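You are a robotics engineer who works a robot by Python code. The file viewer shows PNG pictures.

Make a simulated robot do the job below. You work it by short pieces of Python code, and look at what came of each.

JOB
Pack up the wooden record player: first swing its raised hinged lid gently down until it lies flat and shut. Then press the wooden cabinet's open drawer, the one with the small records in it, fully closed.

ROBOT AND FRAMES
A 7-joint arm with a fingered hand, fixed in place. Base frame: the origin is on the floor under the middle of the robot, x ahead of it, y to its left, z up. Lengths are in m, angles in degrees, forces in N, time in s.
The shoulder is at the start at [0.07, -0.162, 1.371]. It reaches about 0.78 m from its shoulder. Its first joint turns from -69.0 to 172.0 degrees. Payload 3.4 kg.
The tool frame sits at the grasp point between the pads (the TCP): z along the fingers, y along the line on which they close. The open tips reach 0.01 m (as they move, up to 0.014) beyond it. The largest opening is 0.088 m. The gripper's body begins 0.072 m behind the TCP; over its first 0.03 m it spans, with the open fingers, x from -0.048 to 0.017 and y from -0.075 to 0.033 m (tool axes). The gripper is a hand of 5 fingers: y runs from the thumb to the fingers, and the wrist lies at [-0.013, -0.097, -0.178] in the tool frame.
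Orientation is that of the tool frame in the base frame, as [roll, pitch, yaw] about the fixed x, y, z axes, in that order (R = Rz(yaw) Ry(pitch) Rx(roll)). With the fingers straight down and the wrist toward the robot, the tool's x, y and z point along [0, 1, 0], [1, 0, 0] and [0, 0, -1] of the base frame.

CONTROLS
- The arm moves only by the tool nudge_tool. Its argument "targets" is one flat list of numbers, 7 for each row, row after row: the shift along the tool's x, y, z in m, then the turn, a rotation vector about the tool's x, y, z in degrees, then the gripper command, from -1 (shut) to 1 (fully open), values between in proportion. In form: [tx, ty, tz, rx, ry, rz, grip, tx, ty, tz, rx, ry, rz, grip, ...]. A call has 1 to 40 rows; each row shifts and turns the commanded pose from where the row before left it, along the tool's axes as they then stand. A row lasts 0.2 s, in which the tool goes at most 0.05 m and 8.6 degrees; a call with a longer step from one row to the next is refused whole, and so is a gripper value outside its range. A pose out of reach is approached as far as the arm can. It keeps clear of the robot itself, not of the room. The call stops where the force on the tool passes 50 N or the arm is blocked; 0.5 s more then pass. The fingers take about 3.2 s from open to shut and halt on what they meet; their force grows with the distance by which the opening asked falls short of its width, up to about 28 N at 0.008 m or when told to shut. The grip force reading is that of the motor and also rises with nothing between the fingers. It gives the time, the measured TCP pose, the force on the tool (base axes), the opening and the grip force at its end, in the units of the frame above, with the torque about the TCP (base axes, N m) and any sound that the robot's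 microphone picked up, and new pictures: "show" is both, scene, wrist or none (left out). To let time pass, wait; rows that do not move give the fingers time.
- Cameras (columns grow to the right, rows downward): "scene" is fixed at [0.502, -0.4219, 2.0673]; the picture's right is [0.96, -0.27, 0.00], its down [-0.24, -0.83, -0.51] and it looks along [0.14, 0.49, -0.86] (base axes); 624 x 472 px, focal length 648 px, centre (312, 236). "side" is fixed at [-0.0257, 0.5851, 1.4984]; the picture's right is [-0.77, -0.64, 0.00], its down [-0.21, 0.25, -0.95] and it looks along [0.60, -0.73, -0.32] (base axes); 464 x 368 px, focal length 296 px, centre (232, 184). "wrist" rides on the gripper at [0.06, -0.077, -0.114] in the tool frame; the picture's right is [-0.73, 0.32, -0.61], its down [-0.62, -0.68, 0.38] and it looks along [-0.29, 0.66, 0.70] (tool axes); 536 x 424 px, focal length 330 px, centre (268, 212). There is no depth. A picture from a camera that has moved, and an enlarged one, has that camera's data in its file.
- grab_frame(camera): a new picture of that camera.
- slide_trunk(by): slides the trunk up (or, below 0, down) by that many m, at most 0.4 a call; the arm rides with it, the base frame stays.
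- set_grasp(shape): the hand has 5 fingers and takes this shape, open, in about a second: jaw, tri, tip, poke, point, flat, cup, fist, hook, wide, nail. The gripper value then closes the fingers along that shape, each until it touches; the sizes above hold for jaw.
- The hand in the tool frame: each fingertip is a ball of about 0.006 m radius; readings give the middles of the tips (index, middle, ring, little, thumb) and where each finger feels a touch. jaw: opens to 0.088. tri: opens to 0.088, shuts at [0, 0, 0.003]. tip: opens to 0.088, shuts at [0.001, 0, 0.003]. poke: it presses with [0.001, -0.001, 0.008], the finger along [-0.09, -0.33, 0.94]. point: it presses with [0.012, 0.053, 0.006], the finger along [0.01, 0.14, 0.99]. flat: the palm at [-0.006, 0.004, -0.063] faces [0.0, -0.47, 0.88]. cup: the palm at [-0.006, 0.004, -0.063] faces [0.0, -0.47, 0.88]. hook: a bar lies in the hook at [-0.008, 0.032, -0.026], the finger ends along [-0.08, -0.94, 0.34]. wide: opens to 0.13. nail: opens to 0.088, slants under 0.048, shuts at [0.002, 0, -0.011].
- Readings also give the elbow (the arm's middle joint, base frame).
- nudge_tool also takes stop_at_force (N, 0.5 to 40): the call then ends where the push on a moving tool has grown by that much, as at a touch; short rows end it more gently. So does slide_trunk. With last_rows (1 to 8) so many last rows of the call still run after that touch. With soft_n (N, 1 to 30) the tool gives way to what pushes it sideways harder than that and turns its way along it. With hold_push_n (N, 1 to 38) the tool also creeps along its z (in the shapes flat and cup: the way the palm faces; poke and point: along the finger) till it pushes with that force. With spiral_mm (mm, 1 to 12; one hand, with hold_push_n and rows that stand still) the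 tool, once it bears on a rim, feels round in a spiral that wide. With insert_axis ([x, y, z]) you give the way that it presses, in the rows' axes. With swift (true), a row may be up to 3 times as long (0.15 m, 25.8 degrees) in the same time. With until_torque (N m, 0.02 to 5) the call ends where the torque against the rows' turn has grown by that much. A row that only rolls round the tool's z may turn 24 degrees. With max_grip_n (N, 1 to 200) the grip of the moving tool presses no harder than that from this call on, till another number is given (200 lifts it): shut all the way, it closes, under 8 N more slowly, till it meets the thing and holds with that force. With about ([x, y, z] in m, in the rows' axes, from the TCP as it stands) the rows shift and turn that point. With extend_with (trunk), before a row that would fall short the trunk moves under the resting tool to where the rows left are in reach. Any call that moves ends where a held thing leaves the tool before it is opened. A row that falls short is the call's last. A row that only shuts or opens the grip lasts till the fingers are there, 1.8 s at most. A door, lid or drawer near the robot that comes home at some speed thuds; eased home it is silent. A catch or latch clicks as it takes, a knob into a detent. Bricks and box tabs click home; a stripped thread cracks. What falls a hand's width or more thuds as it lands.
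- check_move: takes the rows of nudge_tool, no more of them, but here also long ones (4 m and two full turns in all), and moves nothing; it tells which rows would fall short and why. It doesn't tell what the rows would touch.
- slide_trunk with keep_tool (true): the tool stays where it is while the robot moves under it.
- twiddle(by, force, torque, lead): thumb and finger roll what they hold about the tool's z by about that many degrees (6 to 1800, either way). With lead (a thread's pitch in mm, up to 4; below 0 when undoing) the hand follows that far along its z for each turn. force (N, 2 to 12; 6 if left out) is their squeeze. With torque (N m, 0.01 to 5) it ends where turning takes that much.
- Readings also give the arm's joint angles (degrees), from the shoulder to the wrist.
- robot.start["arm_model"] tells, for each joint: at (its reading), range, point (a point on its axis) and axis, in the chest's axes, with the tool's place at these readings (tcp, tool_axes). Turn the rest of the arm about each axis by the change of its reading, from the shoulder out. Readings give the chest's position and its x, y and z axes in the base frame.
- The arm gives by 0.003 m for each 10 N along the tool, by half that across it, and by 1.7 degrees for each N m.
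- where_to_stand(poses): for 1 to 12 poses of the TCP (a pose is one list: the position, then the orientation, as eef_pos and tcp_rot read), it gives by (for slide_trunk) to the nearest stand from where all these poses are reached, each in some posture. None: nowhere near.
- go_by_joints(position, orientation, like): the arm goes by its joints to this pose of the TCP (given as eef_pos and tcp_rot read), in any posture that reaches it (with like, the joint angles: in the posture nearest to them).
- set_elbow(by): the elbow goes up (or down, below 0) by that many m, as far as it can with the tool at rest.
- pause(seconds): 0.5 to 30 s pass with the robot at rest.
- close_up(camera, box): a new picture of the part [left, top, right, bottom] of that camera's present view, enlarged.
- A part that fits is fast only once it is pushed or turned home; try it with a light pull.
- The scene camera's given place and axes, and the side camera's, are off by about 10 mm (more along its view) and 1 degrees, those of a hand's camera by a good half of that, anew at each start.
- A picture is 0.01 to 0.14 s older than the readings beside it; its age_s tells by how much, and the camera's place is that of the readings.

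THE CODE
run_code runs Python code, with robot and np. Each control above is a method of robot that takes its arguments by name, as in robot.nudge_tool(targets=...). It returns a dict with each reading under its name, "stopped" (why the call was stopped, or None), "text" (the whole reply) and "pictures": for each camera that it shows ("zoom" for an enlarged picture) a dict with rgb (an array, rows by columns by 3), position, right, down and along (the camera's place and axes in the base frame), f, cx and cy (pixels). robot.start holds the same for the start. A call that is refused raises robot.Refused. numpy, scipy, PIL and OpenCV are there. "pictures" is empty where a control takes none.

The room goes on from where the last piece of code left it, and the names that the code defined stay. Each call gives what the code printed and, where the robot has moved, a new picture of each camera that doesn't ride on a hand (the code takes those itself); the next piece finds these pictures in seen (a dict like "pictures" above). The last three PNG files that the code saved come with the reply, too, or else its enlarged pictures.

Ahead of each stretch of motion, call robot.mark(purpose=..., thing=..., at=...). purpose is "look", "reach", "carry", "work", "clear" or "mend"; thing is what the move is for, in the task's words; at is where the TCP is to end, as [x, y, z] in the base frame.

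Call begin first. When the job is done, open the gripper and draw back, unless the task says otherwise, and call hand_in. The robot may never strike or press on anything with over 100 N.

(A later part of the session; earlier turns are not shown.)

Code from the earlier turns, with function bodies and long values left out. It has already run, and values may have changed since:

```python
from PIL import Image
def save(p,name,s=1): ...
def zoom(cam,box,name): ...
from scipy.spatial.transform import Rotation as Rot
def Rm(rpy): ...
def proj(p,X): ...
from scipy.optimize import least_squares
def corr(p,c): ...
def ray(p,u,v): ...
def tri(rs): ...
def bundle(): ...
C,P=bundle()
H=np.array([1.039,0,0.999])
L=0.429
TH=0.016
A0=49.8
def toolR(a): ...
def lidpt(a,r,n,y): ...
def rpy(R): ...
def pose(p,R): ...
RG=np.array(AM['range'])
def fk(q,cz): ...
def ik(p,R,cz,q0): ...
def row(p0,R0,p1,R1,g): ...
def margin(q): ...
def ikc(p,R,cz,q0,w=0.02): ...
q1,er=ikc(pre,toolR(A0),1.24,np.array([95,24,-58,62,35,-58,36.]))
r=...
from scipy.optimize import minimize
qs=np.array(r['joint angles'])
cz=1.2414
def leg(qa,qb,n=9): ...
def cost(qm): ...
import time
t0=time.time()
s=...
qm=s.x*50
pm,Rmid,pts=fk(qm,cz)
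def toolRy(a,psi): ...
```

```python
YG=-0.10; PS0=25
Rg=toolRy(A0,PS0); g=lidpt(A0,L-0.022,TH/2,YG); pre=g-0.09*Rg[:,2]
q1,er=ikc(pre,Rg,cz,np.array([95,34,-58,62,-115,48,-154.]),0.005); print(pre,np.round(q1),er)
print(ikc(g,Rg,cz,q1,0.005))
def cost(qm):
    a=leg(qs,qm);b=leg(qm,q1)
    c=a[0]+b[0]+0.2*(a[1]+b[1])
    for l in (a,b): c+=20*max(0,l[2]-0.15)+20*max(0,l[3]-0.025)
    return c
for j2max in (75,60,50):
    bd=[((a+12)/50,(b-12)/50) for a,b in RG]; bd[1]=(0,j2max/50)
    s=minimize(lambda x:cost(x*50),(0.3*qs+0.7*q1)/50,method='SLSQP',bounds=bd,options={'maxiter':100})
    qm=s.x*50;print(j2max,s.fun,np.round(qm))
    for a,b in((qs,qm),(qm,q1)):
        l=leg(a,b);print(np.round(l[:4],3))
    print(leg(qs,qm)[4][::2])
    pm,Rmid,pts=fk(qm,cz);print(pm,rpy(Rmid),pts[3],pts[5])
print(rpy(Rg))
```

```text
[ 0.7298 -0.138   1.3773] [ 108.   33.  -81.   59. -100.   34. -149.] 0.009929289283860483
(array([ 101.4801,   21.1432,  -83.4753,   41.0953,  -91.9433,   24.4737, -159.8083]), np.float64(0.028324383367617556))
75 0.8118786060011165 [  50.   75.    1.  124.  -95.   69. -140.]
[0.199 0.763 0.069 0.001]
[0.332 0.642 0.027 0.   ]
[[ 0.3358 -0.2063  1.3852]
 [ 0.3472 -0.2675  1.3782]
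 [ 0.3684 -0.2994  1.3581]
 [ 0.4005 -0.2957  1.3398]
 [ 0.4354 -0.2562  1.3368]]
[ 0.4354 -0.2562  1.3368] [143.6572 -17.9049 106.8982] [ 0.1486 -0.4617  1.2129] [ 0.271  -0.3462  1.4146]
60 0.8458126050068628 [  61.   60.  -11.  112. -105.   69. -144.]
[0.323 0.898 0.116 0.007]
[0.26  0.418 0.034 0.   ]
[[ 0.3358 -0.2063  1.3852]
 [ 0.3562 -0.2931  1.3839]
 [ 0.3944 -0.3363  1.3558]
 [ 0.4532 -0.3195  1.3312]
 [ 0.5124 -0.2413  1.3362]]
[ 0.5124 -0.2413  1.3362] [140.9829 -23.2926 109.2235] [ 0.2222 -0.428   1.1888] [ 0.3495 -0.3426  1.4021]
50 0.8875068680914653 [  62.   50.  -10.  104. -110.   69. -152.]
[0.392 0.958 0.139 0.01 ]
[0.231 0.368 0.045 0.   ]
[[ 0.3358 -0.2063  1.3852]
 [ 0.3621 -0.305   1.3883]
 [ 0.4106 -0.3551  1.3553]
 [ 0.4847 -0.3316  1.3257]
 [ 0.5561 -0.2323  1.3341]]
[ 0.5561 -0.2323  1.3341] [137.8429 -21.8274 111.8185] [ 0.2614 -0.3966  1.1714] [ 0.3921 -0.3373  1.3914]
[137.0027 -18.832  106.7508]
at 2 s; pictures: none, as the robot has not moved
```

```python
pm=np.array([0.512,-0.24,1.35])
qm,er=ik(pm,Rg,cz,np.array([66,60,-17,112,-105,68,-144.]));print(np.round(qm),er,np.round(leg(qs,qm)[:4],3))
robot.mark(purpose='reach',thing="record player's raised lid",at=[float(v) for v in g])
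try:
    r=robot.go_by_joints(position=[float(v) for v in pm],orientation=[float(v) for v in rpy(Rg)],like=[float(v) for v in qm]); print(r['text'])
    w1=robot.grab_frame(camera='wrist')['pictures']['wrist']; save(w1,'w1.png',2)
except robot.Refused as e: print('refused',e)
def cur(): return np.array(r['eef_pos']),Rm(r['tcp_rot'])
def mk(poses,grips,start=None):
    p,R=start or cur(); rows=[]
    if np.isscalar(grips): grips=[grips]*len(poses)
    for (p1,R1),gg in zip(poses,grips):
        rows+=row(p,R,p1,R1,gg);p,R=p1,R1
    return rows
for ps1,e in ((25,10),(35,10),(40,10)):
    ps=[(pre,Rg)]+[(lidpt(a,L-0.022,TH/2,YG),toolRy(e+(A0-e)*a/A0,ps1+(PS0-ps1)*a/A0)) for a in np.linspace(A0,0,11)]
    ps.append((ps[-1][0]+[-0.06,-0.03,0],ps[-1][1]))
    print(ps1,e,robot.check_move(targets=mk(ps,1))['text'])
```

```text
[  63.   62.  -15.  116. -111.   66. -140.] 0.0007088420452294987 [0.324 0.926 0.118 0.013]
time: 4.7
eef_pos: [0.512, -0.2401, 1.3505]
tcp_rot: [136.8, -18.9, 106.7]
contact_force: [-0.1, -0.7, 0.1]
torque: [0.0, -0.01, -0.03]
grip_width: 0.0876
finger_force: 0.0
shape: jaw
fingertips: [[0.0045, 0.0487, 0.0026], [-0.0092, 0.0493, 0.0033], [-0.0226, 0.05, 0.0002], [-0.0365, 0.0483, -0.0163], [0.0002, -0.0505, 0.0003]]
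joint angles: [2.1, 123.3, 8.6, 115.8, -112.7, 7.3, -102.9]
elbow: [0.0937, -0.4173, 1.4141]
trunk travel left (down, up): [-0.727, 0.213]
chest position: [0.0001, -0.0027, 1.241]
chest axes: [[1.0, 0.0, -0.0001], [0.0, 1.0, 0.0022], [0.0001, -0.0022, 1.0]]
25 10 would fall short: row 2, 3, 4, 5, 6, 7, 8, 9, 10, 11, 12, 13 (row 2: joint 1, 2 at its end (1 is at the shoulder); short by 0.091 m and 0.0 degrees; another posture of the arm reaches the last pose; with extend_with the robot looks for a place from which the rows are in reach)
fingertips at the last pose, as now bent (base frame): [[0.579, -0.125, 1.054], [0.586, -0.137, 1.054], [0.589, -0.151, 1.054], [0.58, -0.17, 1.053], [0.563, -0.13, 0.957]]
35 10 would fall short: row 2, 3, 4, 5, 6, 7, 8, 9, 10, 11, 12, 13 (row 2: joint 1, 2 at its end (1 is at the shoulder); short by 0.091 m and 0.0 degrees; another posture of the arm reaches the last pose; with extend_with the robot looks for a place from which the rows are in reach)
fingertips at the last pose, as now bent (base frame): [[0.578, -0.125, 1.054], [0.587, -0.136, 1.054], [0.593, -0.149, 1.053], [0.587, -0.169, 1.052], [0.563, -0.13, 0.957]]
40 10 would fall short: row 2, 3, 4, 5, 6, 7, 8, 9, 10, 11, 12, 13 (row 2: joint 1, 2 at its end (1 is at the shoulder); short by 0.091 m and 0.0 degrees; another posture of the arm reaches the last pose; with extend_with the robot looks for a place from which the rows are in reach)
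fingertips at the last pose, as now bent (base frame): [[0.578, -0.125, 1.055], [0.588, -0.135, 1.054], [0.594, -0.148, 1.053], [0.59, -0.168, 1.051], [0.563, -0.13, 0.957]]
at 5 s; pictures: scene, side, w1.png
```

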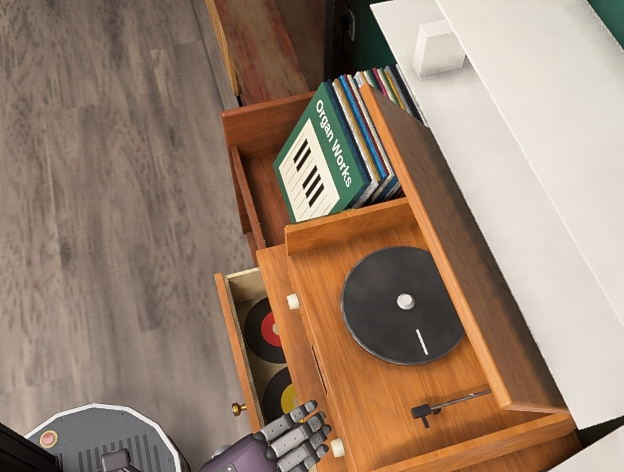

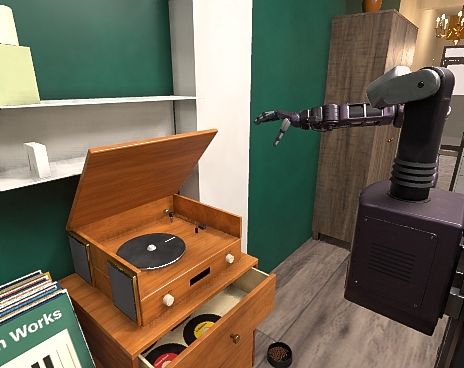

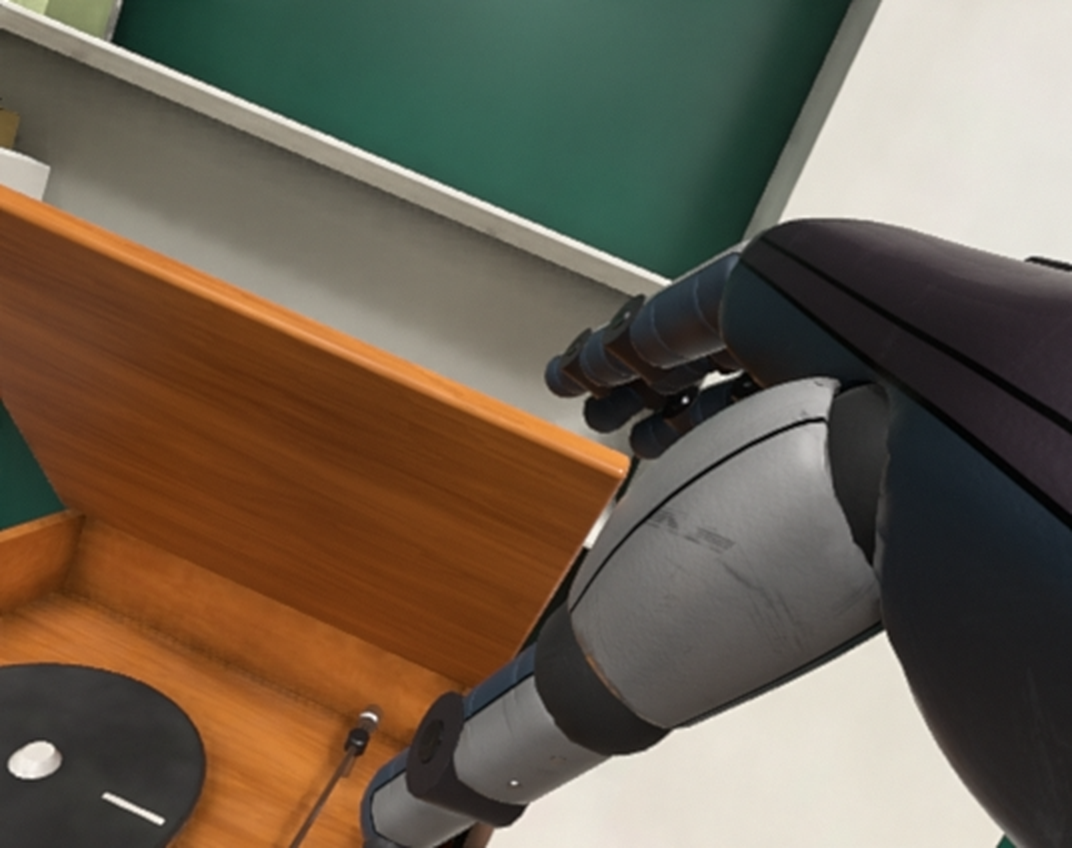

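```python
qs=np.array(r['joint angles'])
w1c=corr(w1,C['wrist'])
for k in ('lidRFu','lidRFt','spindle','line_in','line_out'): print(k,2*proj(w1c,P[k]))
TIPS=np.array(r['fingertips'])
def lid_dist(X,a=A0):
    Rl=toolR(a); d=(X-H)@Rl
    lo=np.array([-0.285,0,-L]);hi=np.array([0.229,TH,0])
    return np.linalg.norm(d-np.clip(d,lo,hi),axis=-1)
def clear(qa,qb):
    m=9
    for s in np.linspace(0,1,31):
        a,B,_=fk(qa+(qb-qa)*s,cz); m=min(m,lid_dist(a+TIPS@B.T).min())
    return m
for back in (0.075,0.09,0.12):
  for psi in (10,25):
    R_=toolRy(A0,psi);p_=g-back*R_[:,2]
    print('back',back,psi,p_,robot.check_move(targets=mk([(p_,R_)],1))['text'].split('\n')[0][:120])
    qq,er=ik(p_,R_,cz,np.array([-60,140,70,60,-110,30,-130.]));print('   same family',np.round(qq),round(er,1))
    for j3 in (-40,-60,-80,-100,-120):
        qq,er=ik(p_,R_,cz,np.array([70-j3*0.45,33,j3,60,-110,35,-140.]))
        print('  ',np.round(qq),round(er,1),np.round(leg(qs,qq,21)[:4],3),round(clear(qs,qq),3))
```

```text
lidRFu [621.2653 477.5385]
lidRFt [627.7418 458.8781]
spindle [ 37.1805 750.7645]
line_in [104.0383 794.417 ]
line_out [161.653  821.7656]
back 0.075 10 [ 0.7347 -0.113   1.3714] would fall short: row 1 (row 1: joint 1, 2 at its end (1 is at the shoulder); short by 0.027 m and 2.0 degrees; another 
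   same family [ -66.  147.   85.   70. -126.   37. -121.] 19.8
   [  98.   24.  -59.   62. -136.   54. -142.] 0.0 [0.711 1.333 0.238 0.086] 0.0
   [ 104.   26.  -71.   62. -130.   49. -137.] 0.0 [0.706 1.391 0.233 0.096] 0.0
   [ 110.   27.  -85.   62. -124.   44. -132.] 0.0 [0.704 1.481 0.229 0.108] 0.0
   [ 117.   27.  -98.   62. -117.   38. -126.] 0.0 [0.706 1.599 0.224 0.121] 0.0
   [ 123.   26. -112.   62. -111.   32. -121.] 0.0 [0.713 1.741 0.221 0.135] 0.0
back 0.075 25 [ 0.7385 -0.1317  1.3669] would fall short: row 1 (row 1: joint 1, 2 at its end (1 is at the shoulder); short by 0.009 m and 0.0 degrees; another 
   same family [ -66.  147.   81.   59.  -92.   24. -144.] 4.7
   [  95.   27.  -52.   57. -117.   45. -156.] 0.0 [0.701 1.323 0.243 0.069] 0.002
   [  99.   30.  -64.   57. -110.   39. -153.] 0.0 [0.694 1.348 0.238 0.079] 0.0
   [ 105.   31.  -77.   57. -102.   34. -150.] 0.0 [0.69  1.399 0.234 0.09 ] 0.0
   [ 110.   32.  -89.   57.  -94.   29. -149.] 0.0 [0.689 1.469 0.231 0.102] 0.0
   [ 115.   32. -100.   57.  -87.   24. -148.] 0.0 [0.691 1.546 0.228 0.114] 0.0
back 0.09 10 [ 0.7252 -0.1156  1.3827] would fall short: row 1 (row 1: joint 2 at its end (1 is at the shoulder); short by 0.023 m and 1.0 degrees; another pos
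   same family [ -66.  147.   89.   70. -124.   40. -124.] 15.4
   [ 100.   25.  -59.   64. -135.   56. -142.] 0.0 [0.697 1.321 0.232 0.078] 0.007
   [ 105.   27.  -71.   64. -129.   51. -137.] 0.0 [0.692 1.379 0.227 0.087] 0.003
   [ 111.   28.  -84.   64. -123.   45. -131.] 0.0 [0.689 1.468 0.223 0.098] 0.004
   [ 118.   28.  -98.   64. -117.   39. -126.] 0.0 [0.691 1.586 0.218 0.111] 0.0
   [ 125.   27. -112.   64. -110.   33. -122.] 0.0 [0.698 1.728 0.213 0.124] 0.0
back 0.09 25 [ 0.7298 -0.138   1.3773] every row is in reach
   same family [ -66.  147.   84.   58.  -90.   27. -148.] 0.0
   [  95.   29.  -52.   58. -116.   46. -155.] 0.0 [0.684 1.309 0.238 0.061] 0.015
   [ 100.   31.  -64.   58. -109.   41. -152.] 0.0 [0.677 1.333 0.233 0.07 ] 0.01
   [ 106.   33.  -77.   58. -102.   35. -149.] 0.0 [0.673 1.383 0.229 0.081] 0.005
   [ 111.   33.  -90.   59.  -94.   30. -148.] 0.0 [0.673 1.453 0.226 0.093] 0.0
   [ 116.   33. -100.   59.  -87.   25. -148.] 0.0 [0.675 1.53  0.223 0.104] 0.0
back 0.12 10 [ 0.7061 -0.1208  1.4053] would fall short: row 1 (row 1: joint 2 at its end (1 is at the shoulder); short by 0.015 m and 1.0 degrees; another pos
   same family [ -63.  147.   90.   71. -120.   44. -127.] 8.1
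   [ 102.   27.  -58.   67. -133.   59. -142.] 0.0 [0.672 1.306 0.223 0.062] 0.031
   [ 108.   29.  -71.   67. -127.   54. -137.] 0.0 [0.667 1.362 0.218 0.071] 0.026
   [ 114.   31.  -84.   67. -121.   49. -132.] 0.0 [0.665 1.45  0.213 0.081] 0.022
   [ 121.   30.  -98.   67. -115.   42. -127.] 0.0 [0.666 1.567 0.208 0.092] 0.016
   [ 128.   29. -112.   67. -108.   36. -123.] 0.0 [0.674 1.708 0.202 0.106] 0.014
back 0.12 25 [ 0.7122 -0.1507  1.3981] every row is in reach
   same family [ -63.  144.   84.   62.  -89.   30. -148.] 0.0
   [  97.   31.  -51.   62. -115.   50. -155.] 0.0 [0.654 1.288 0.231 0.045] 0.041
   [ 102.   34.  -63.   62. -108.   44. -152.] 0.0 [0.648 1.31  0.226 0.054] 0.035
   [ 108.   36.  -76.   62. -101.   38. -149.] 0.0 [0.645 1.358 0.222 0.064] 0.026
   [ 114.   36.  -89.   62.  -93.   33. -148.] 0.0 [0.645 1.426 0.218 0.076] 0.019
   [ 119.   36. -100.   62.  -86.   28. -148.] 0.0 [0.647 1.502 0.214 0.087] 0.015
at 5 s; pictures: scene, side
```

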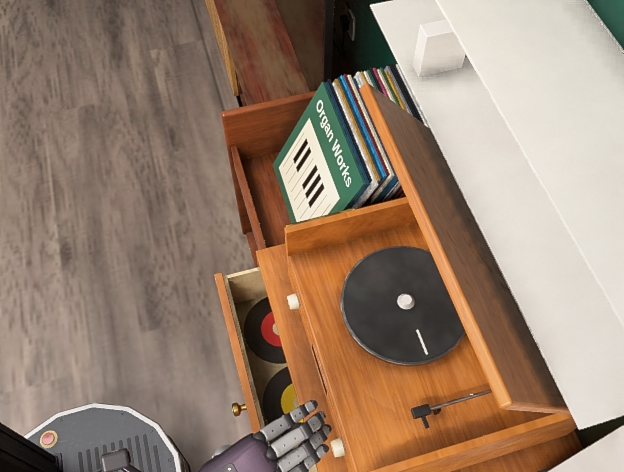

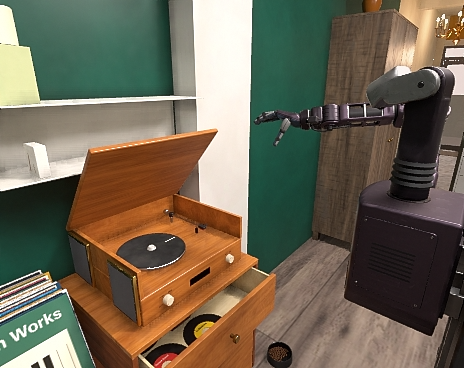

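```python
def arc(ps1=35,e=10,n=6): return [(lidpt(a,L-0.022,TH/2,YG),toolRy(e+(A0-e)*a/A0,ps1+(PS0-ps1)*a/A0)) for a in np.linspace(A0,0,n)]
p0,R0=cur(); t0=time.time()
for x in (0.45,0.52):
  for y in (-0.24,-0.36):
    for z in (1.25,1.15,1.08):
        v=np.array([x,y,z])
        ps=[(v,Rg),(np.array([0.64,-0.2,1.33]),Rg),(pre,Rg)]+arc()
        t=robot.check_move(targets=mk(ps,1))['text'].split('\n')[0]
        print(v,t[:150])
print(time.time()-t0)
```

```text
[ 0.45 -0.24  1.25] every row is in reach
[ 0.45 -0.24  1.15] every row is in reach
[ 0.45 -0.24  1.08] every row is in reach
[ 0.45 -0.36  1.25] every row is in reach
[ 0.45 -0.36  1.15] every row is in reach
[ 0.45 -0.36  1.08] every row is in reach
[ 0.52 -0.24  1.25] would fall short: row 4, 5, 6, 7, 8, 9 (row 4: joint 1, 2 at its end (1 is at the shoulder); short by 0.087 m and 0.0 degrees; another posture of the 
[ 0.52 -0.24  1.15] would fall short: row 1, 3, 4, 5, 6, 7, 8, 9 (row 1: joint 1, 5 at its end (1 is at the shoulder); short by 0.022 m and 0.0 degrees; another posture o
[ 0.52 -0.24  1.08] would fall short: row 1, 2, 3, 4, 5, 6, 7, 8, 9 (row 1: joint 1, 5 at its end (1 is at the shoulder); short by 0.091 m and 0.0 degrees; another postur
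[ 0.52 -0.36  1.25] every row is in reach
[ 0.52 -0.36  1.15] would fall short: row 4, 5, 6, 7, 8, 9 (row 4: joint 1, 2 at its end (1 is at the shoulder); short by 0.087 m and 0.0 degrees; another posture of the 
[ 0.52 -0.36  1.08] every row is in reach
6.1268205642700195
at 5 s; pictures: scene, side
```

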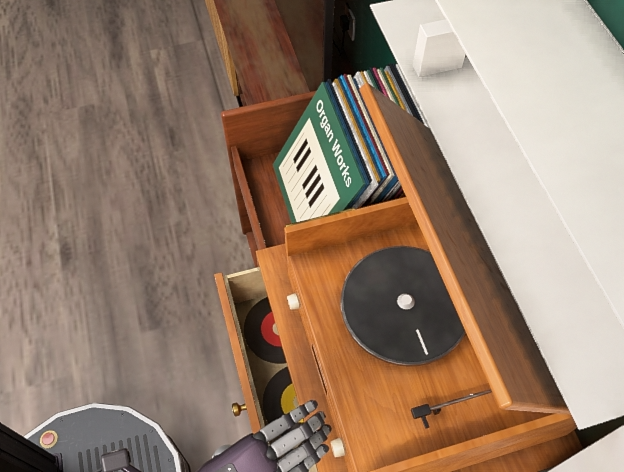

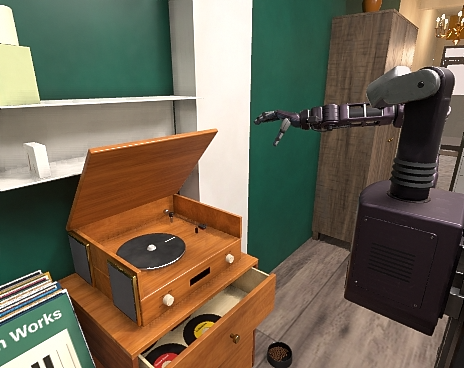

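```python
from scipy.interpolate import CubicSpline
def curve(pts,step=0.035):
    pts=np.array(pts); d=np.r_[0,np.cumsum(np.linalg.norm(np.diff(pts,axis=0),axis=1)**0.5)]
    X=CubicSpline(d,pts,bc_type='natural')(np.linspace(0,d[-1],400))
    s=np.r_[0,np.cumsum(np.linalg.norm(np.diff(X,axis=0),axis=1))]
    n=int(np.ceil(s[-1]/step)); t=np.linspace(0,s[-1],n+1)[1:]
    return np.stack([np.interp(t,s,X[:,i]) for i in range(3)],1),s[-1]
for v in [(0.48,-0.27,1.31),(0.47,-0.28,1.30),(0.45,-0.28,1.31),(0.45,-0.28,1.28),(0.48,-0.30,1.28),(0.50,-0.31,1.28),(0.47,-0.31,1.30),(0.47,-0.27,1.27),(0.49,-0.33,1.26),(0.44,-0.26,1.32)]:
    X,ln=curve([p0,v,pre])
    ps=[(x,Rg) for x in X]+arc(n=12); ps.append((ps[-1][0]+[-0.06,-0.03,0],ps[-1][1]))
    t=robot.check_move(targets=mk(ps,1))['text'].split('\n')[0]
    print(v,round(ln,3),len(X),round(min(lid_dist(x+TIPS@Rg.T).min() for x in X),3),t[:170])
```

```text
(0.48, -0.27, 1.31) 0.354 11 0.062 would fall short: row 12, 13, 14, 15, 16, 17, 18, 19, 20, 21, 22, 23, 24 (row 12: joint 1, 2 at its end (1 is at the shoulder); short by 0.088 m and 0.0 degrees; another 
(0.47, -0.28, 1.3) 0.387 12 0.062 would fall short: row 13, 14, 15, 16, 17, 18, 19, 20, 21, 22, 23, 24, 25 (row 13: joint 1, 2 at its end (1 is at the shoulder); short by 0.088 m and 0.0 degrees; another 
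(0.45, -0.28, 1.31) 0.407 12 0.064 would fall short: row 13, 14, 15, 16, 17, 18, 19, 20, 21, 22, 23, 24, 25 (row 13: joint 1, 2 at its end (1 is at the shoulder); short by 0.088 m and 0.0 degrees; another 
(0.45, -0.28, 1.28) 0.435 13 0.06 every row is in reach
(0.48, -0.3, 1.28) 0.417 12 0.059 would fall short: row 13, 14, 15, 16, 17, 18, 19, 20, 21, 22, 23, 24, 25 (row 13: joint 1, 2 at its end (1 is at the shoulder); short by 0.088 m and 0.0 degrees; another 
(0.5, -0.31, 1.28) 0.411 12 0.057 every row is in reach
(0.47, -0.31, 1.3) 0.422 13 0.062 would fall short: row 14, 15, 16, 17, 18, 19, 20, 21, 22, 23, 24, 25, 26 (row 14: joint 1, 2 at its end (1 is at the shoulder); short by 0.088 m and 0.0 degrees; another 
(0.47, -0.27, 1.27) 0.412 12 0.058 every row is in reach
(0.49, -0.33, 1.26) 0.466 14 0.056 every row is in reach
(0.44, -0.26, 1.32) 0.402 12 0.065 would fall short: row 13, 14, 15, 16, 17, 18, 19, 20, 21, 22, 23, 24, 25 (row 13: joint 1, 2 at its end (1 is at the shoulder); short by 0.088 m and 0.0 degrees; another
at 5 s; pictures: scene, side
```

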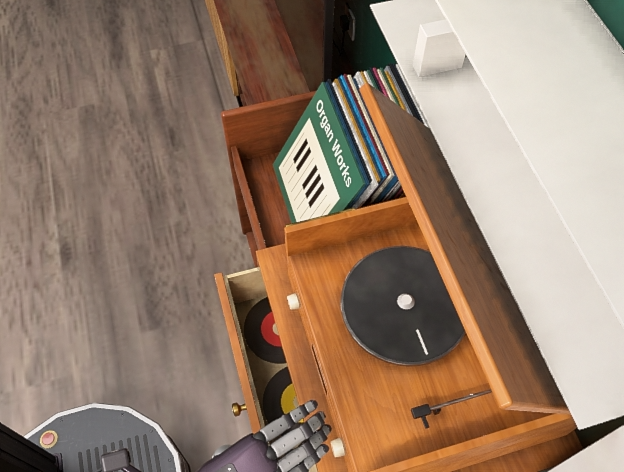

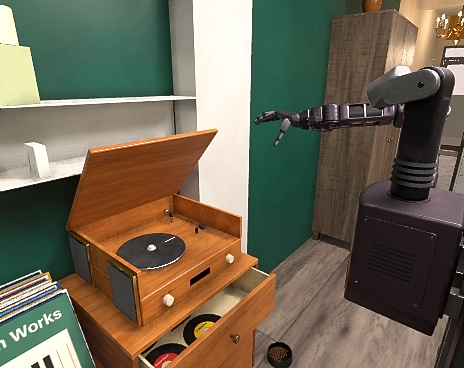

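```python
def ok(ps):
    t=robot.check_move(targets=mk(ps,1))['text'].split('\n')[0]
    return t.startswith('every row'),t
def tail():
    ps=arc(n=12); ps.append((ps[-1][0]+[-0.06,-0.03,0],ps[-1][1])); return ps
def brief():
    print({k:r.get(k) for k in ('stopped','time','eef_pos','tcp_rot','contact_force','torque','grip_width','finger_force','joint angles','elbow','chest position')})
chosen=None
for v in [(0.465,-0.275,1.255),(0.46,-0.27,1.26),(0.47,-0.27,1.27)]:
    X,ln=curve([p0,v,pre])
    good,t=ok([(x,Rg) for x in X]+tail()); print(v,ln,t[:100])
    if good: chosen=X;break
k=int(np.argmin(chosen[:,2]))+2
robot.mark(purpose='reach',thing="record player's raised lid",at=[float(v) for v in g])
r=robot.nudge_tool(targets=mk([(x,Rg) for x in chosen[:k]],1)); brief()
rest=[(x,Rg) for x in chosen[k:]]
good,t=ok(rest+tail()); print(t)
if good:
    r=robot.nudge_tool(targets=mk(rest,list(np.linspace(1,0.4,len(rest)))),show='wrist'); print(r['text'])
    w2=r['pictures']['wrist']; save(w2,'w2.png',2)
```

```text
(0.465, -0.275, 1.255) 0.4410811963734508 every row is in reach
{'stopped': None, 'time': 6.4, 'eef_pos': [0.5103, -0.2537, 1.2627], 'tcp_rot': [137.4, -18.9, 107.0], 'contact_force': [0.1, -0.1, -0.8], 'torque': [0.04, 0.0, 0.02], 'grip_width': 0.0876, 'finger_force': 0.1, 'joint angles': [-7.1, 102.1, 16.0, 122.0, -127.8, 17.8, -107.2], 'elbow': [0.1073, -0.464, 1.3128], 'chest position': [-0.0014, -0.0027, 1.2407]}
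would fall short: row 9, 10, 11, 12, 13, 14, 15, 16, 17, 18, 19, 20, 21 (row 9: joint 1, 2 at its end (1 is at the shoulder); short by 0.089 m and 0.0 degrees; another posture of the arm reaches the last pose; with extend_with the robot looks for a place from which the rows are in reach)
at 6 s; pictures: scene, side
```

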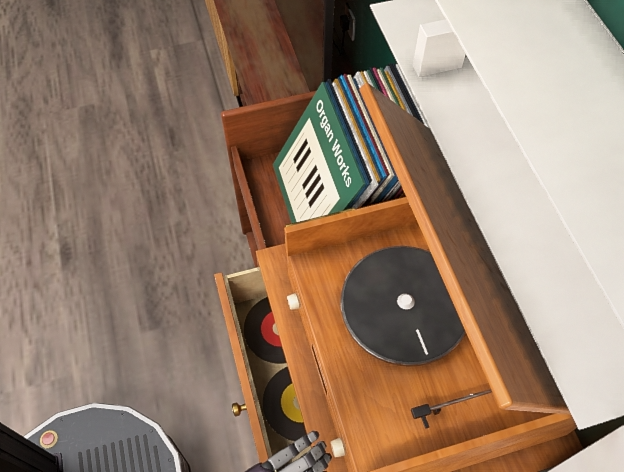

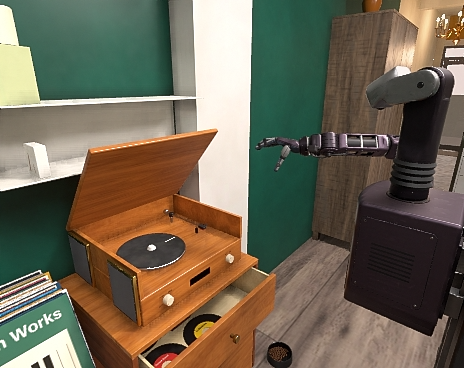

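```python
qs=np.array(r['joint angles'])
def ikb(p,R,q0,lo,hi):
    def f(q):
        a,B,_=fk(q,cz)
        return np.r_[(a-p)*1000,Rot.from_matrix(B@R.T).as_rotvec(degrees=True)*3,(q-q0)*0.003]
    s=least_squares(f,np.clip(q0,lo+.01,hi-.01),bounds=(lo,hi),max_nfev=100); return s.x,np.linalg.norm(s.fun[:6])
for p_ in [(0.64,-0.15,1.30),(0.64,-0.10,1.30),(0.66,-0.12,1.33),(0.66,-0.08,1.35),(0.68,-0.10,1.37),(0.62,-0.12,1.27)]:
  for psi in (15,25):
    p_=np.array(p_);R_=toolRy(A0,psi)
    lo=RG[:,0]-3;hi=RG[:,1]+3;lo[1]=90
    qq,er=ikb(p_,R_,np.array([-60,140,70,80,-130,30,-110.]),lo,hi)
    print(p_,psi,'old family err',round(er,1),np.round(qq))
    for j3 in (-25,-60,-95,-130):
        lo=RG[:,0].copy();hi=RG[:,1].copy();lo[2]=j3-.1;hi[2]=j3+.1
        qq,er=ikb(p_,R_,np.array([60-j3*0.5,35,j3,90,-130,35,-130.]),lo,hi)
        print('     ',np.round(qq),round(er,1),np.round(leg(qs,qq,21)[:4],3),round(clear(qs,qq),3))
```

```text
[ 0.64 -0.15  1.3 ] 15 old family err 0.0 [ -60.  130.   73.  101. -138.   39.  -99.]
      [  68.   31.  -25.  101. -146.   72. -146.] 0.0 [0.373 0.725 0.116 0.026] 0.08
      [  87.   48.  -60.  101. -138.   56. -124.] 0.0 [0.334 0.704 0.095 0.029] 0.08
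      [ 111.   51.  -95.  101. -137.   43. -106.] 0.0 [0.317 0.853 0.081 0.037] 0.08
      [ 135.   45. -130.  101. -144.   30.  -80.] 0.0 [0.355 1.202 0.071 0.053] 0.08
[ 0.64 -0.15  1.3 ] 25 old family err 0.0 [ -63.  127.   75.   98. -132.   27. -101.]
      [  66.   35.  -25.   98. -134.   63. -146.] 0.0 [0.36  0.728 0.111 0.019] 0.078
      [  86.   51.  -60.   98. -128.   44. -126.] 0.0 [0.322 0.69  0.091 0.021] 0.078
      [ 110.   54.  -95.   98. -130.   31. -108.] 0.0 [0.305 0.816 0.077 0.029] 0.078
      [ 133.   48. -130.   98. -148.   18.  -73.] 0.0 [0.334 1.134 0.068 0.044] 0.078
[ 0.64 -0.1   1.3 ] 15 old family err 0.0 [ -62.  136.   75.  101. -141.   45.  -92.]
      [  68.   22.  -25.  101. -154.   77. -145.] 0.0 [0.426 0.776 0.117 0.041] 0.079
      [  87.   41.  -60.  101. -144.   61. -119.] 0.0 [0.382 0.784 0.095 0.04 ] 0.08
      [ 111.   45.  -95.  101. -141.   48.  -99.] 0.0 [0.36  0.971 0.082 0.046] 0.08
      [ 135.   37. -130.  101. -146.   35.  -71.] 0.0 [0.398 1.375 0.076 0.058] 0.08
[ 0.64 -0.1   1.3 ] 25 old family err 0.0 [ -66.  132.   79.  100. -139.   34.  -93.]
      [  66.   27.  -25.  100. -143.   67. -143.] 0.0 [0.407 0.775 0.108 0.031] 0.078
      [  86.   44.  -60.  100. -136.   50. -119.] 0.0 [0.365 0.76  0.088 0.03 ] 0.078
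      [ 110.   48.  -95.  100. -138.   36.  -97.] 0.0 [0.345 0.919 0.075 0.036] 0.078
      [ 133.   41. -130.  100. -154.   24.  -62.] 0.0 [0.374 1.281 0.07  0.049] 0.078
[ 0.66 -0.12  1.33] 15 old family err 0.0 [ -58.  137.   73.   93. -132.   39. -101.]
      [  74.   23.  -25.   93. -149.   74. -149.] 0.0 [0.453 0.862 0.135 0.022] 0.059
      [  91.   40.  -60.   93. -137.   58. -126.] 0.0 [0.404 0.839 0.11  0.027] 0.061
      [ 114.   44.  -95.   93. -132.   44. -108.] 0.0 [0.382 1.01  0.092 0.037] 0.062
      [ 136.   37. -130.   93. -135.   28.  -83.] 0.0 [0.421 1.401 0.087 0.054] 0.061
[ 0.66 -0.12  1.33] 25 old family err 0.0 [ -61.  134.   74.   91. -127.   28. -103.]
      [  73.   27.  -25.   91. -138.   66. -148.] 0.0 [0.438 0.867 0.129 0.014] 0.059
      [  90.   43.  -60.   91. -128.   48. -128.] 0.0 [0.391 0.824 0.105 0.018] 0.061
      [ 112.   47.  -95.   91. -126.   32. -110.] 0.0 [0.368 0.966 0.088 0.028] 0.061
      [ 134.   40. -130.   91. -138.   17.  -77.] 0.0 [0.398 1.323 0.077 0.045] 0.06
[ 0.66 -0.08  1.35] 15 old family err 0.0 [ -56.  144.   74.   90. -130.   42.  -99.]
      [  77.   16.  -25.   90. -155.   78. -148.] 0.0 [0.51  0.949 0.14  0.024] 0.054
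      [  94.   33.  -60.   90. -139.   63. -124.] 0.0 [0.456 0.941 0.113 0.028] 0.058
      [ 116.   37.  -95.   90. -132.   47. -105.] 0.0 [0.428 1.139 0.094 0.037] 0.061
      [ 138.   30. -130.   90. -131.   30.  -81.] 0.0 [0.466 1.569 0.095 0.052] 0.062
[ 0.66 -0.08  1.35] 25 old family err 0.0 [ -59.  140.   76.   89. -127.   32. -100.]
      [  76.   20.  -25.   89. -144.   70. -146.] 0.0 [0.491 0.95  0.133 0.015] 0.055
      [  93.   37.  -60.   89. -132.   52. -124.] 0.0 [0.439 0.919 0.107 0.018] 0.059
      [ 115.   41.  -95.   89. -127.   36. -106.] 0.0 [0.411 1.083 0.088 0.028] 0.061
      [ 136.   34. -130.   89. -135.   19.  -75.] 0.0 [0.441 1.475 0.081 0.043] 0.061
[ 0.68 -0.1   1.37] 15 old family err 0.0 [ -55.  145.   73.   82. -122.   37. -108.]
      [  81.   17.  -25.   82. -151.   74. -152.] 0.0 [0.538 1.027 0.161 0.011] 0.039
      [  97.   33.  -60.   82. -135.   59. -131.] 0.0 [0.482 0.988 0.131 0.022] 0.041
      [ 117.   36.  -95.   82. -124.   43. -114.] 0.0 [0.455 1.167 0.108 0.036] 0.042
      [ 137.   29. -130.   82. -119.   25.  -95.] 0.0 [0.493 1.576 0.109 0.057] 0.043
[ 0.68 -0.1   1.37] 25 old family err 0.0 [ -58.  142.   74.   80. -114.   27. -113.]
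      [  80.   21.  -25.   80. -140.   67. -151.] 0.0 [0.522 1.032 0.155 0.003] 0.041
      [  96.   36.  -60.   80. -125.   49. -132.] 0.0 [0.467 0.973 0.127 0.013] 0.043
      [ 116.   39.  -95.   80. -116.   33. -118.] 0.0 [0.44  1.12  0.104 0.028] 0.042
      [ 135.   33. -130.   80. -115.   14.  -96.] 0.0 [0.47  1.493 0.097 0.05 ] 0.042
[ 0.62 -0.12  1.27] 15 old family err 0.0 [ -65.  130.   76.  109. -147.   46.  -90.]
      [  62.   29.  -25.  109. -152.   75. -142.] 0.0 [0.362 0.655 0.101 0.049] 0.104
      [  82.   47.  -60.  109. -146.   60. -116.] 0.0 [0.327 0.669 0.084 0.047] 0.104
      [ 108.   51.  -95.  109. -146.   49.  -96.] 0.0 [0.311 0.839 0.074 0.051] 0.104
      [ 133.   44. -130.  109. -154.   38.  -68.] 0.0 [0.348 1.206 0.069 0.063] 0.104
[ 0.62 -0.12  1.27] 25 old family err 0.0 [ -69.  126.   79.  107. -146.   34.  -89.]
      [  60.   34.  -25.  107. -141.   65. -140.] 0.0 [0.344 0.651 0.092 0.04 ] 0.103
      [  81.   51.  -60.  107. -139.   47. -116.] 0.0 [0.311 0.643 0.076 0.037] 0.103
      [ 106.   54.  -95.  107. -144.   36.  -94.] 0.0 [0.296 0.789 0.067 0.041] 0.103
      [ 131.   47. -130.  107. -162.   27.  -59.] 0.0 [0.324 1.115 0.064 0.053] 0.103
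at 6 s; pictures: none, as the robot has not moved
```

```python
for p_ in [(0.66,-0.16,1.30),(0.66,-0.16,1.33),(0.67,-0.16,1.36),(0.65,-0.16,1.28)]:
  for a,psi in ((A0,25),(42,25),(35,25)):
    p_=np.array(p_);R_=toolRy(a,psi)
    lo=RG[:,0]-3;hi=RG[:,1]+3;lo[1]=90
    qq,er=ikb(p_,R_,np.array([-60,140,70,80,-130,30,-110.]),lo,hi)
    print(p_,a,psi,'old family err',round(er,1),np.round(qq))
    if er<3: continue
    for j3 in (-25,-60,-95):
        lo=RG[:,0].copy();hi=RG[:,1].copy();lo[2]=j3-.1;hi[2]=j3+.1
        qq,er=ikb(p_,R_,np.array([60-j3*0.5,35,j3,90,-130,35,-130.]),lo,hi)
        print('     ',np.round(qq),round(er,1),np.round(leg(qs,qq,21)[:4],3),round(clear(qs,qq),3))
```

```text
[ 0.66 -0.16  1.3 ] 49.8 25 old family err 0.0 [ -63.  129.   73.   92. -128.   22. -105.]
[ 0.66 -0.16  1.3 ] 42 25 old family err 0.0 [ -69.  126.   78.   95. -153.   22.  -89.]
[ 0.66 -0.16  1.3 ] 35 25 old family err 9.2 [ -69.  126.   76.   96. -167.   21.  -77.]
      [  60.   37.  -25.   97. -140.   42. -149.] 0.0 [0.345 0.604 0.107 0.013] 0.066
      [  79.   52.  -60.   97. -150.   28. -116.] 0.0 [0.321 0.624 0.095 0.018] 0.066
      [ 104.   55.  -95.   96. -164.   22.  -85.] 6.0 [0.319 0.785 0.089 0.029] 0.065
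[ 0.66 -0.16  1.33] 49.8 25 old family err 0.0 [ -58.  131.   70.   89. -118.   23. -112.]
[ 0.66 -0.16  1.33] 42 25 old family err 0.0 [ -67.  127.   81.   93. -140.   23. -100.]
[ 0.66 -0.16  1.33] 35 25 old family err 0.0 [ -69.  126.   79.   95. -166.   21.  -79.]
[ 0.67 -0.16  1.36] 49.8 25 old family err 0.0 [ -58.  133.   74.   82. -106.   24. -125.]
[ 0.67 -0.16  1.36] 42 25 old family err 0.0 [ -61.  131.   76.   87. -130.   20. -106.]
[ 0.67 -0.16  1.36] 35 25 old family err 0.0 [ -69.  129.   84.   90. -151.   20.  -94.]
[ 0.65 -0.16  1.28] 49.8 25 old family err 0.0 [ -67.  126.   76.   96. -135.   24. -101.]
[ 0.65 -0.16  1.28] 42 25 old family err 0.0 [ -69.  125.   75.   99. -162.   23.  -79.]
[ 0.65 -0.16  1.28] 35 25 old family err 15.2 [ -69.  124.   75.  100. -167.   22.  -77.]
      [  56.   39.  -25.  101. -142.   41. -146.] 0.0 [0.321 0.556 0.098 0.023] 0.076
      [  76.   54.  -60.  101. -156.   28. -110.] 0.0 [0.303 0.588 0.089 0.026] 0.076
      [ 103.   57.  -95.   99. -164.   23.  -85.] 11.4 [0.302 0.744 0.084 0.035] 0.074
at 6 s; pictures: none, as the robot has not moved
```

```python
p_=np.array([0.66,-0.16,1.30]);R_=toolRy(36,25)
qq,er=ik(p_,R_,cz,np.array([70,46,-42,97,-143,36,-133.]));print(np.round(qq),er,np.round(leg(qs,qq,21)[:4],3),clear(qs,qq))
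robot.mark(purpose='reach',thing="record player's raised lid",at=[float(v) for v in g])
try:
    r=robot.go_by_joints(position=[float(v) for v in p_],orientation=[float(v) for v in rpy(R_)],like=[float(v) for v in qq]); brief()
except robot.Refused as e: print('refused',e)
print(ok([(pre,Rg)]+tail()))
```

```text
[  69.   46.  -43.   97. -142.   35. -133.] 0.00014785206354042002 [0.33  0.593 0.1   0.015] 0.06533495981758941
{'stopped': None, 'time': 10.2, 'eef_pos': [0.6611, -0.1603, 1.2989], 'tcp_rot': [123.4, -14.7, 110.5], 'contact_force': [-0.3, 0.1, -0.4], 'torque': [-0.05, 0.02, 0.01], 'grip_width': 0.0878, 'finger_force': 0.0, 'joint angles': [92.8, 54.6, -79.6, 97.3, 22.2, -25.0, 82.4], 'elbow': [0.2712, -0.396, 1.2557], 'chest position': [0.001, -0.0014, 1.2415]}
(True, 'every row is in reach')
at 10 s; pictures: scene, side
```

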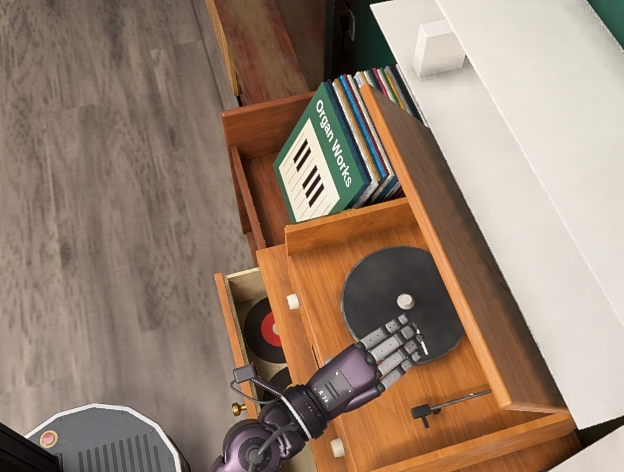

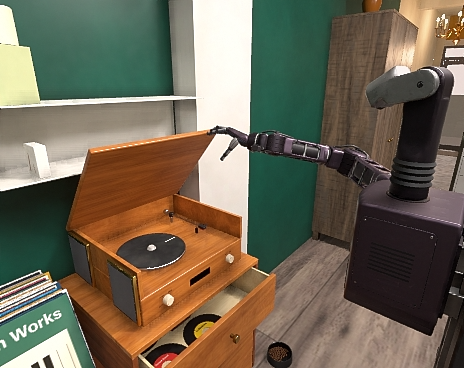

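```python
from PIL import ImageDraw
def overlay(p,name,a=A0,s=2):
    im=Image.fromarray(np.asarray(p['rgb']).astype(np.uint8)); im=im.resize((im.width*s,im.height*s),Image.LANCZOS); d=ImageDraw.Draw(im)
    pts=[lidpt(a,rr,n,y) for rr,n in ((L,0),(L,TH),(0,0)) for y in np.linspace(-0.2847,0.229,30)]+[lidpt(a,rr,0,y) for rr in np.linspace(0,L,15) for y in (-0.2847,0.229)]
    for X in pts:
        if (X-p['position'])@p['along']>0.02:
            u,v=proj(p,X)*s; d.ellipse([u-1.5,v-1.5,u+1.5,v+1.5],fill=(0,255,255))
    im.save(name)
w2=robot.grab_frame(camera='wrist')['pictures']['wrist']; overlay(corr(w2,C['wrist']),'w2.png')
YG=-0.13
for psi in (0,10,20):
    q=np.array(r['joint angles']); e=6
    Rg=toolRy(A0,psi); g=lidpt(A0,L-0.022,TH/2,YG); pre=g-0.06*Rg[:,2]
    ps=[(pre,Rg)]+[(lidpt(a,L-0.022,TH/2,YG),toolRy(e+(A0-e)*a/A0,psi)) for a in np.linspace(A0,0,7)]
    ps.append((ps[-1][0]+[-0.07,-0.0,0],ps[-1][1]))
    print(psi,ok(ps))
    for p_,R_ in ps:
        q,er=ikc(p_,R_,cz,q);print('   ',np.round(q),round(er,1))
```

```text
0 (True, 'every row is in reach')
    [109.  25. -84.  60.  47. -49.  49.] 0.0
    [104.  20. -85.  48.  46. -41.  46.] 0.0
    [ 94.  32. -79.  78.  20. -49.  68.] 0.0
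    [ 82.  39. -76.  94.  -1. -54.  80.] 0.0
    [ 70.  41. -74. 101. -22. -57.  91.] 0.0
    [ 57.  41. -73. 101. -45. -58. 102.] 0.0
    [ 47.  37. -73.  92. -68. -61. 117.] 0.0
    [ 40.  30. -71.  75. -88. -66. 134.] 0.0
    [ 27.  35. -63.  92. -93. -65. 125.] 0.0
10 (True, 'every row is in reach')
    [107.  29. -80.  59.  57. -42.  42.] 0.0
    [102.  22. -80.  47.  58. -34.  38.] 0.0
    [ 88.  34. -70.  77.  26. -40.  61.] 0.0
    [ 73.  40. -62.  93.   3. -42.  73.] 0.0
    [ 56.  41. -55. 100. -20. -40.  83.] 0.0
    [ 41.  38. -48. 100. -49. -35.  99.] 0.0
    [ 37.  37. -55.  91. -81. -42. 128.] 0.0
    [  37.   32.  -64.   73. -101.  -56.  148.] 0.0
    [  26.   39.  -61.   91. -100.  -58.  138.] 0.0
20 (True, 'every row is in reach')
    [102.  31. -71.  55.  70. -38.  29.] 0.1
    [ 98.  23. -70.  43.  72. -31.  21.] 0.0
    [ 81.  34. -56.  74.  39. -33.  45.] 0.0
    [ 62.  36. -44.  90.  18. -31.  53.] 0.0
    [ 44.  33. -32.  97.   2. -24.  53.] 0.0
    [ 29.  25. -20.  96.  -9.  -9.  48.] 0.0
    [ 20.  16. -11.  87. -12.  12.  39.] 0.0
    [ 20.  10.  -7.  69. -11.  36.  29.] 0.0
    [  6.  11.  -6.  88. -10.  31.  29.] 0.0
at 10 s; pictures: scene, side, w2.png
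```

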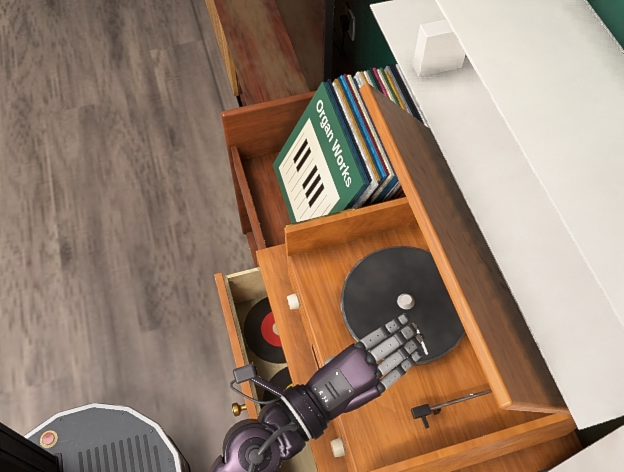

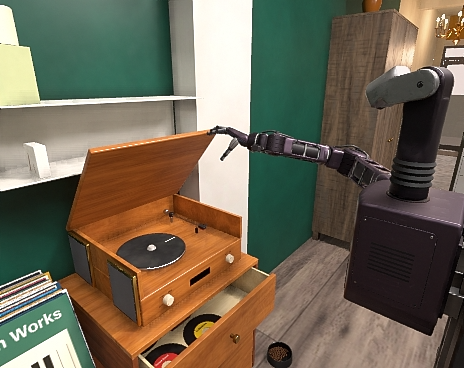

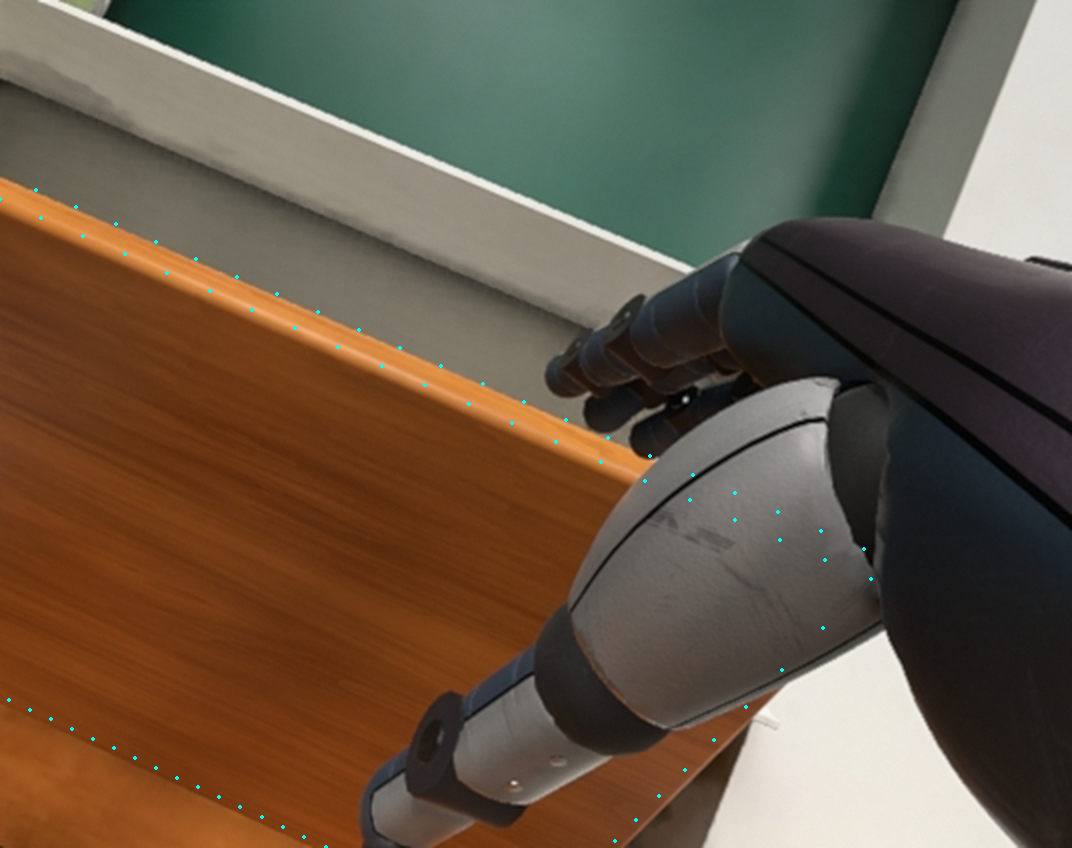

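```python
from scipy.spatial.transform import Slerp
PS=8; DEP=0.022
Rg=toolRy(A0,PS); g=lidpt(A0,L-DEP,TH/2,YG)
p0,R0=cur()
X,ln=curve([p0,lidpt(A0,L+0.025,TH/2-0.012,YG-0.008),g],step=0.016)
n=len(X); sl=Slerp([0,1],Rot.from_matrix([R0,Rg]))
ps=[(x,sl(min(1,(i+1)/(n-2))).as_matrix()) for i,x in enumerate(X)]
gs=[float(np.interp(i,[0,n-7,n-1],[1,1,0.2])) for i in range(n)]
cl=[]
for (x,R_),gg in zip(ps,gs):
    T=TIPS.copy(); T[:,1]=np.sign(T[:,1])*(0.006+0.044*(gg+1)/2)
    cl.append(round(lid_dist(x+T@R_.T).min()-0.006,3))
print(ln,n,cl)
assert min(cl)>0.012
robot.mark(purpose='reach',thing="record player's raised lid",at=[float(v) for v in g])
r=robot.nudge_tool(targets=mk(ps,gs),show='wrist'); print(r['text'])
overlay(corr(r['pictures']['wrist'],C['wrist']),'w3.png')
zoom('side',[130,95,240,180],'g1')
```

```text
0.14768961041770903 10 [np.float64(0.048), np.float64(0.04), np.float64(0.035), np.float64(0.032), np.float64(0.029), np.float64(0.027), np.float64(0.024), np.float64(0.022), np.float64(0.021), np.float64(0.018)]
time: 13.2
eef_pos: [0.7831, -0.1279, 1.315]
tcp_rot: [139.5, -5.9, 95.1]
contact_force: [0.7, -0.4, -0.6]
torque: [0.03, 0.0, 0.01]
grip_width: 0.0532
finger_force: 0.1
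shape: jaw
fingertips: [[0.0052, 0.0318, 0.0035], [-0.0092, 0.0327, 0.003], [-0.0237, 0.0332, 0.0006], [-0.0348, 0.0342, -0.0108], [0.0007, -0.0328, 0.0027]]
joint angles: [108.3, 22.2, -97.6, 48.4, 62.3, -30.3, 47.1]
elbow: [0.3517, -0.2522, 1.329]
joints allow a turn about the tool's z of: [50.0, 0.0]
trunk travel left (down, up): [-0.727, 0.213]
chest position: [0.0014, -0.0015, 1.2417]
chest axes: [[1.0, 0.0, -0.0014], [0.0, 1.0, 0.0014], [0.0014, -0.0014, 1.0]]
g1 (368, 464, 3) {'position': array([-0.0257,  0.5851,  1.4984]), 'right': array([-0.7701, -0.6379,  0.    ]), 'down': array([-0.2064,  0.2491, -0.9462]), 'along': array([ 0.6036, -0.7287, -0.3235]), 'f': 1248.8, 'cx': 430.3, 'cy': 380.1, 'age_s': 0.109}
at 13 s; pictures: scene, side, w3.png, g1.png
```

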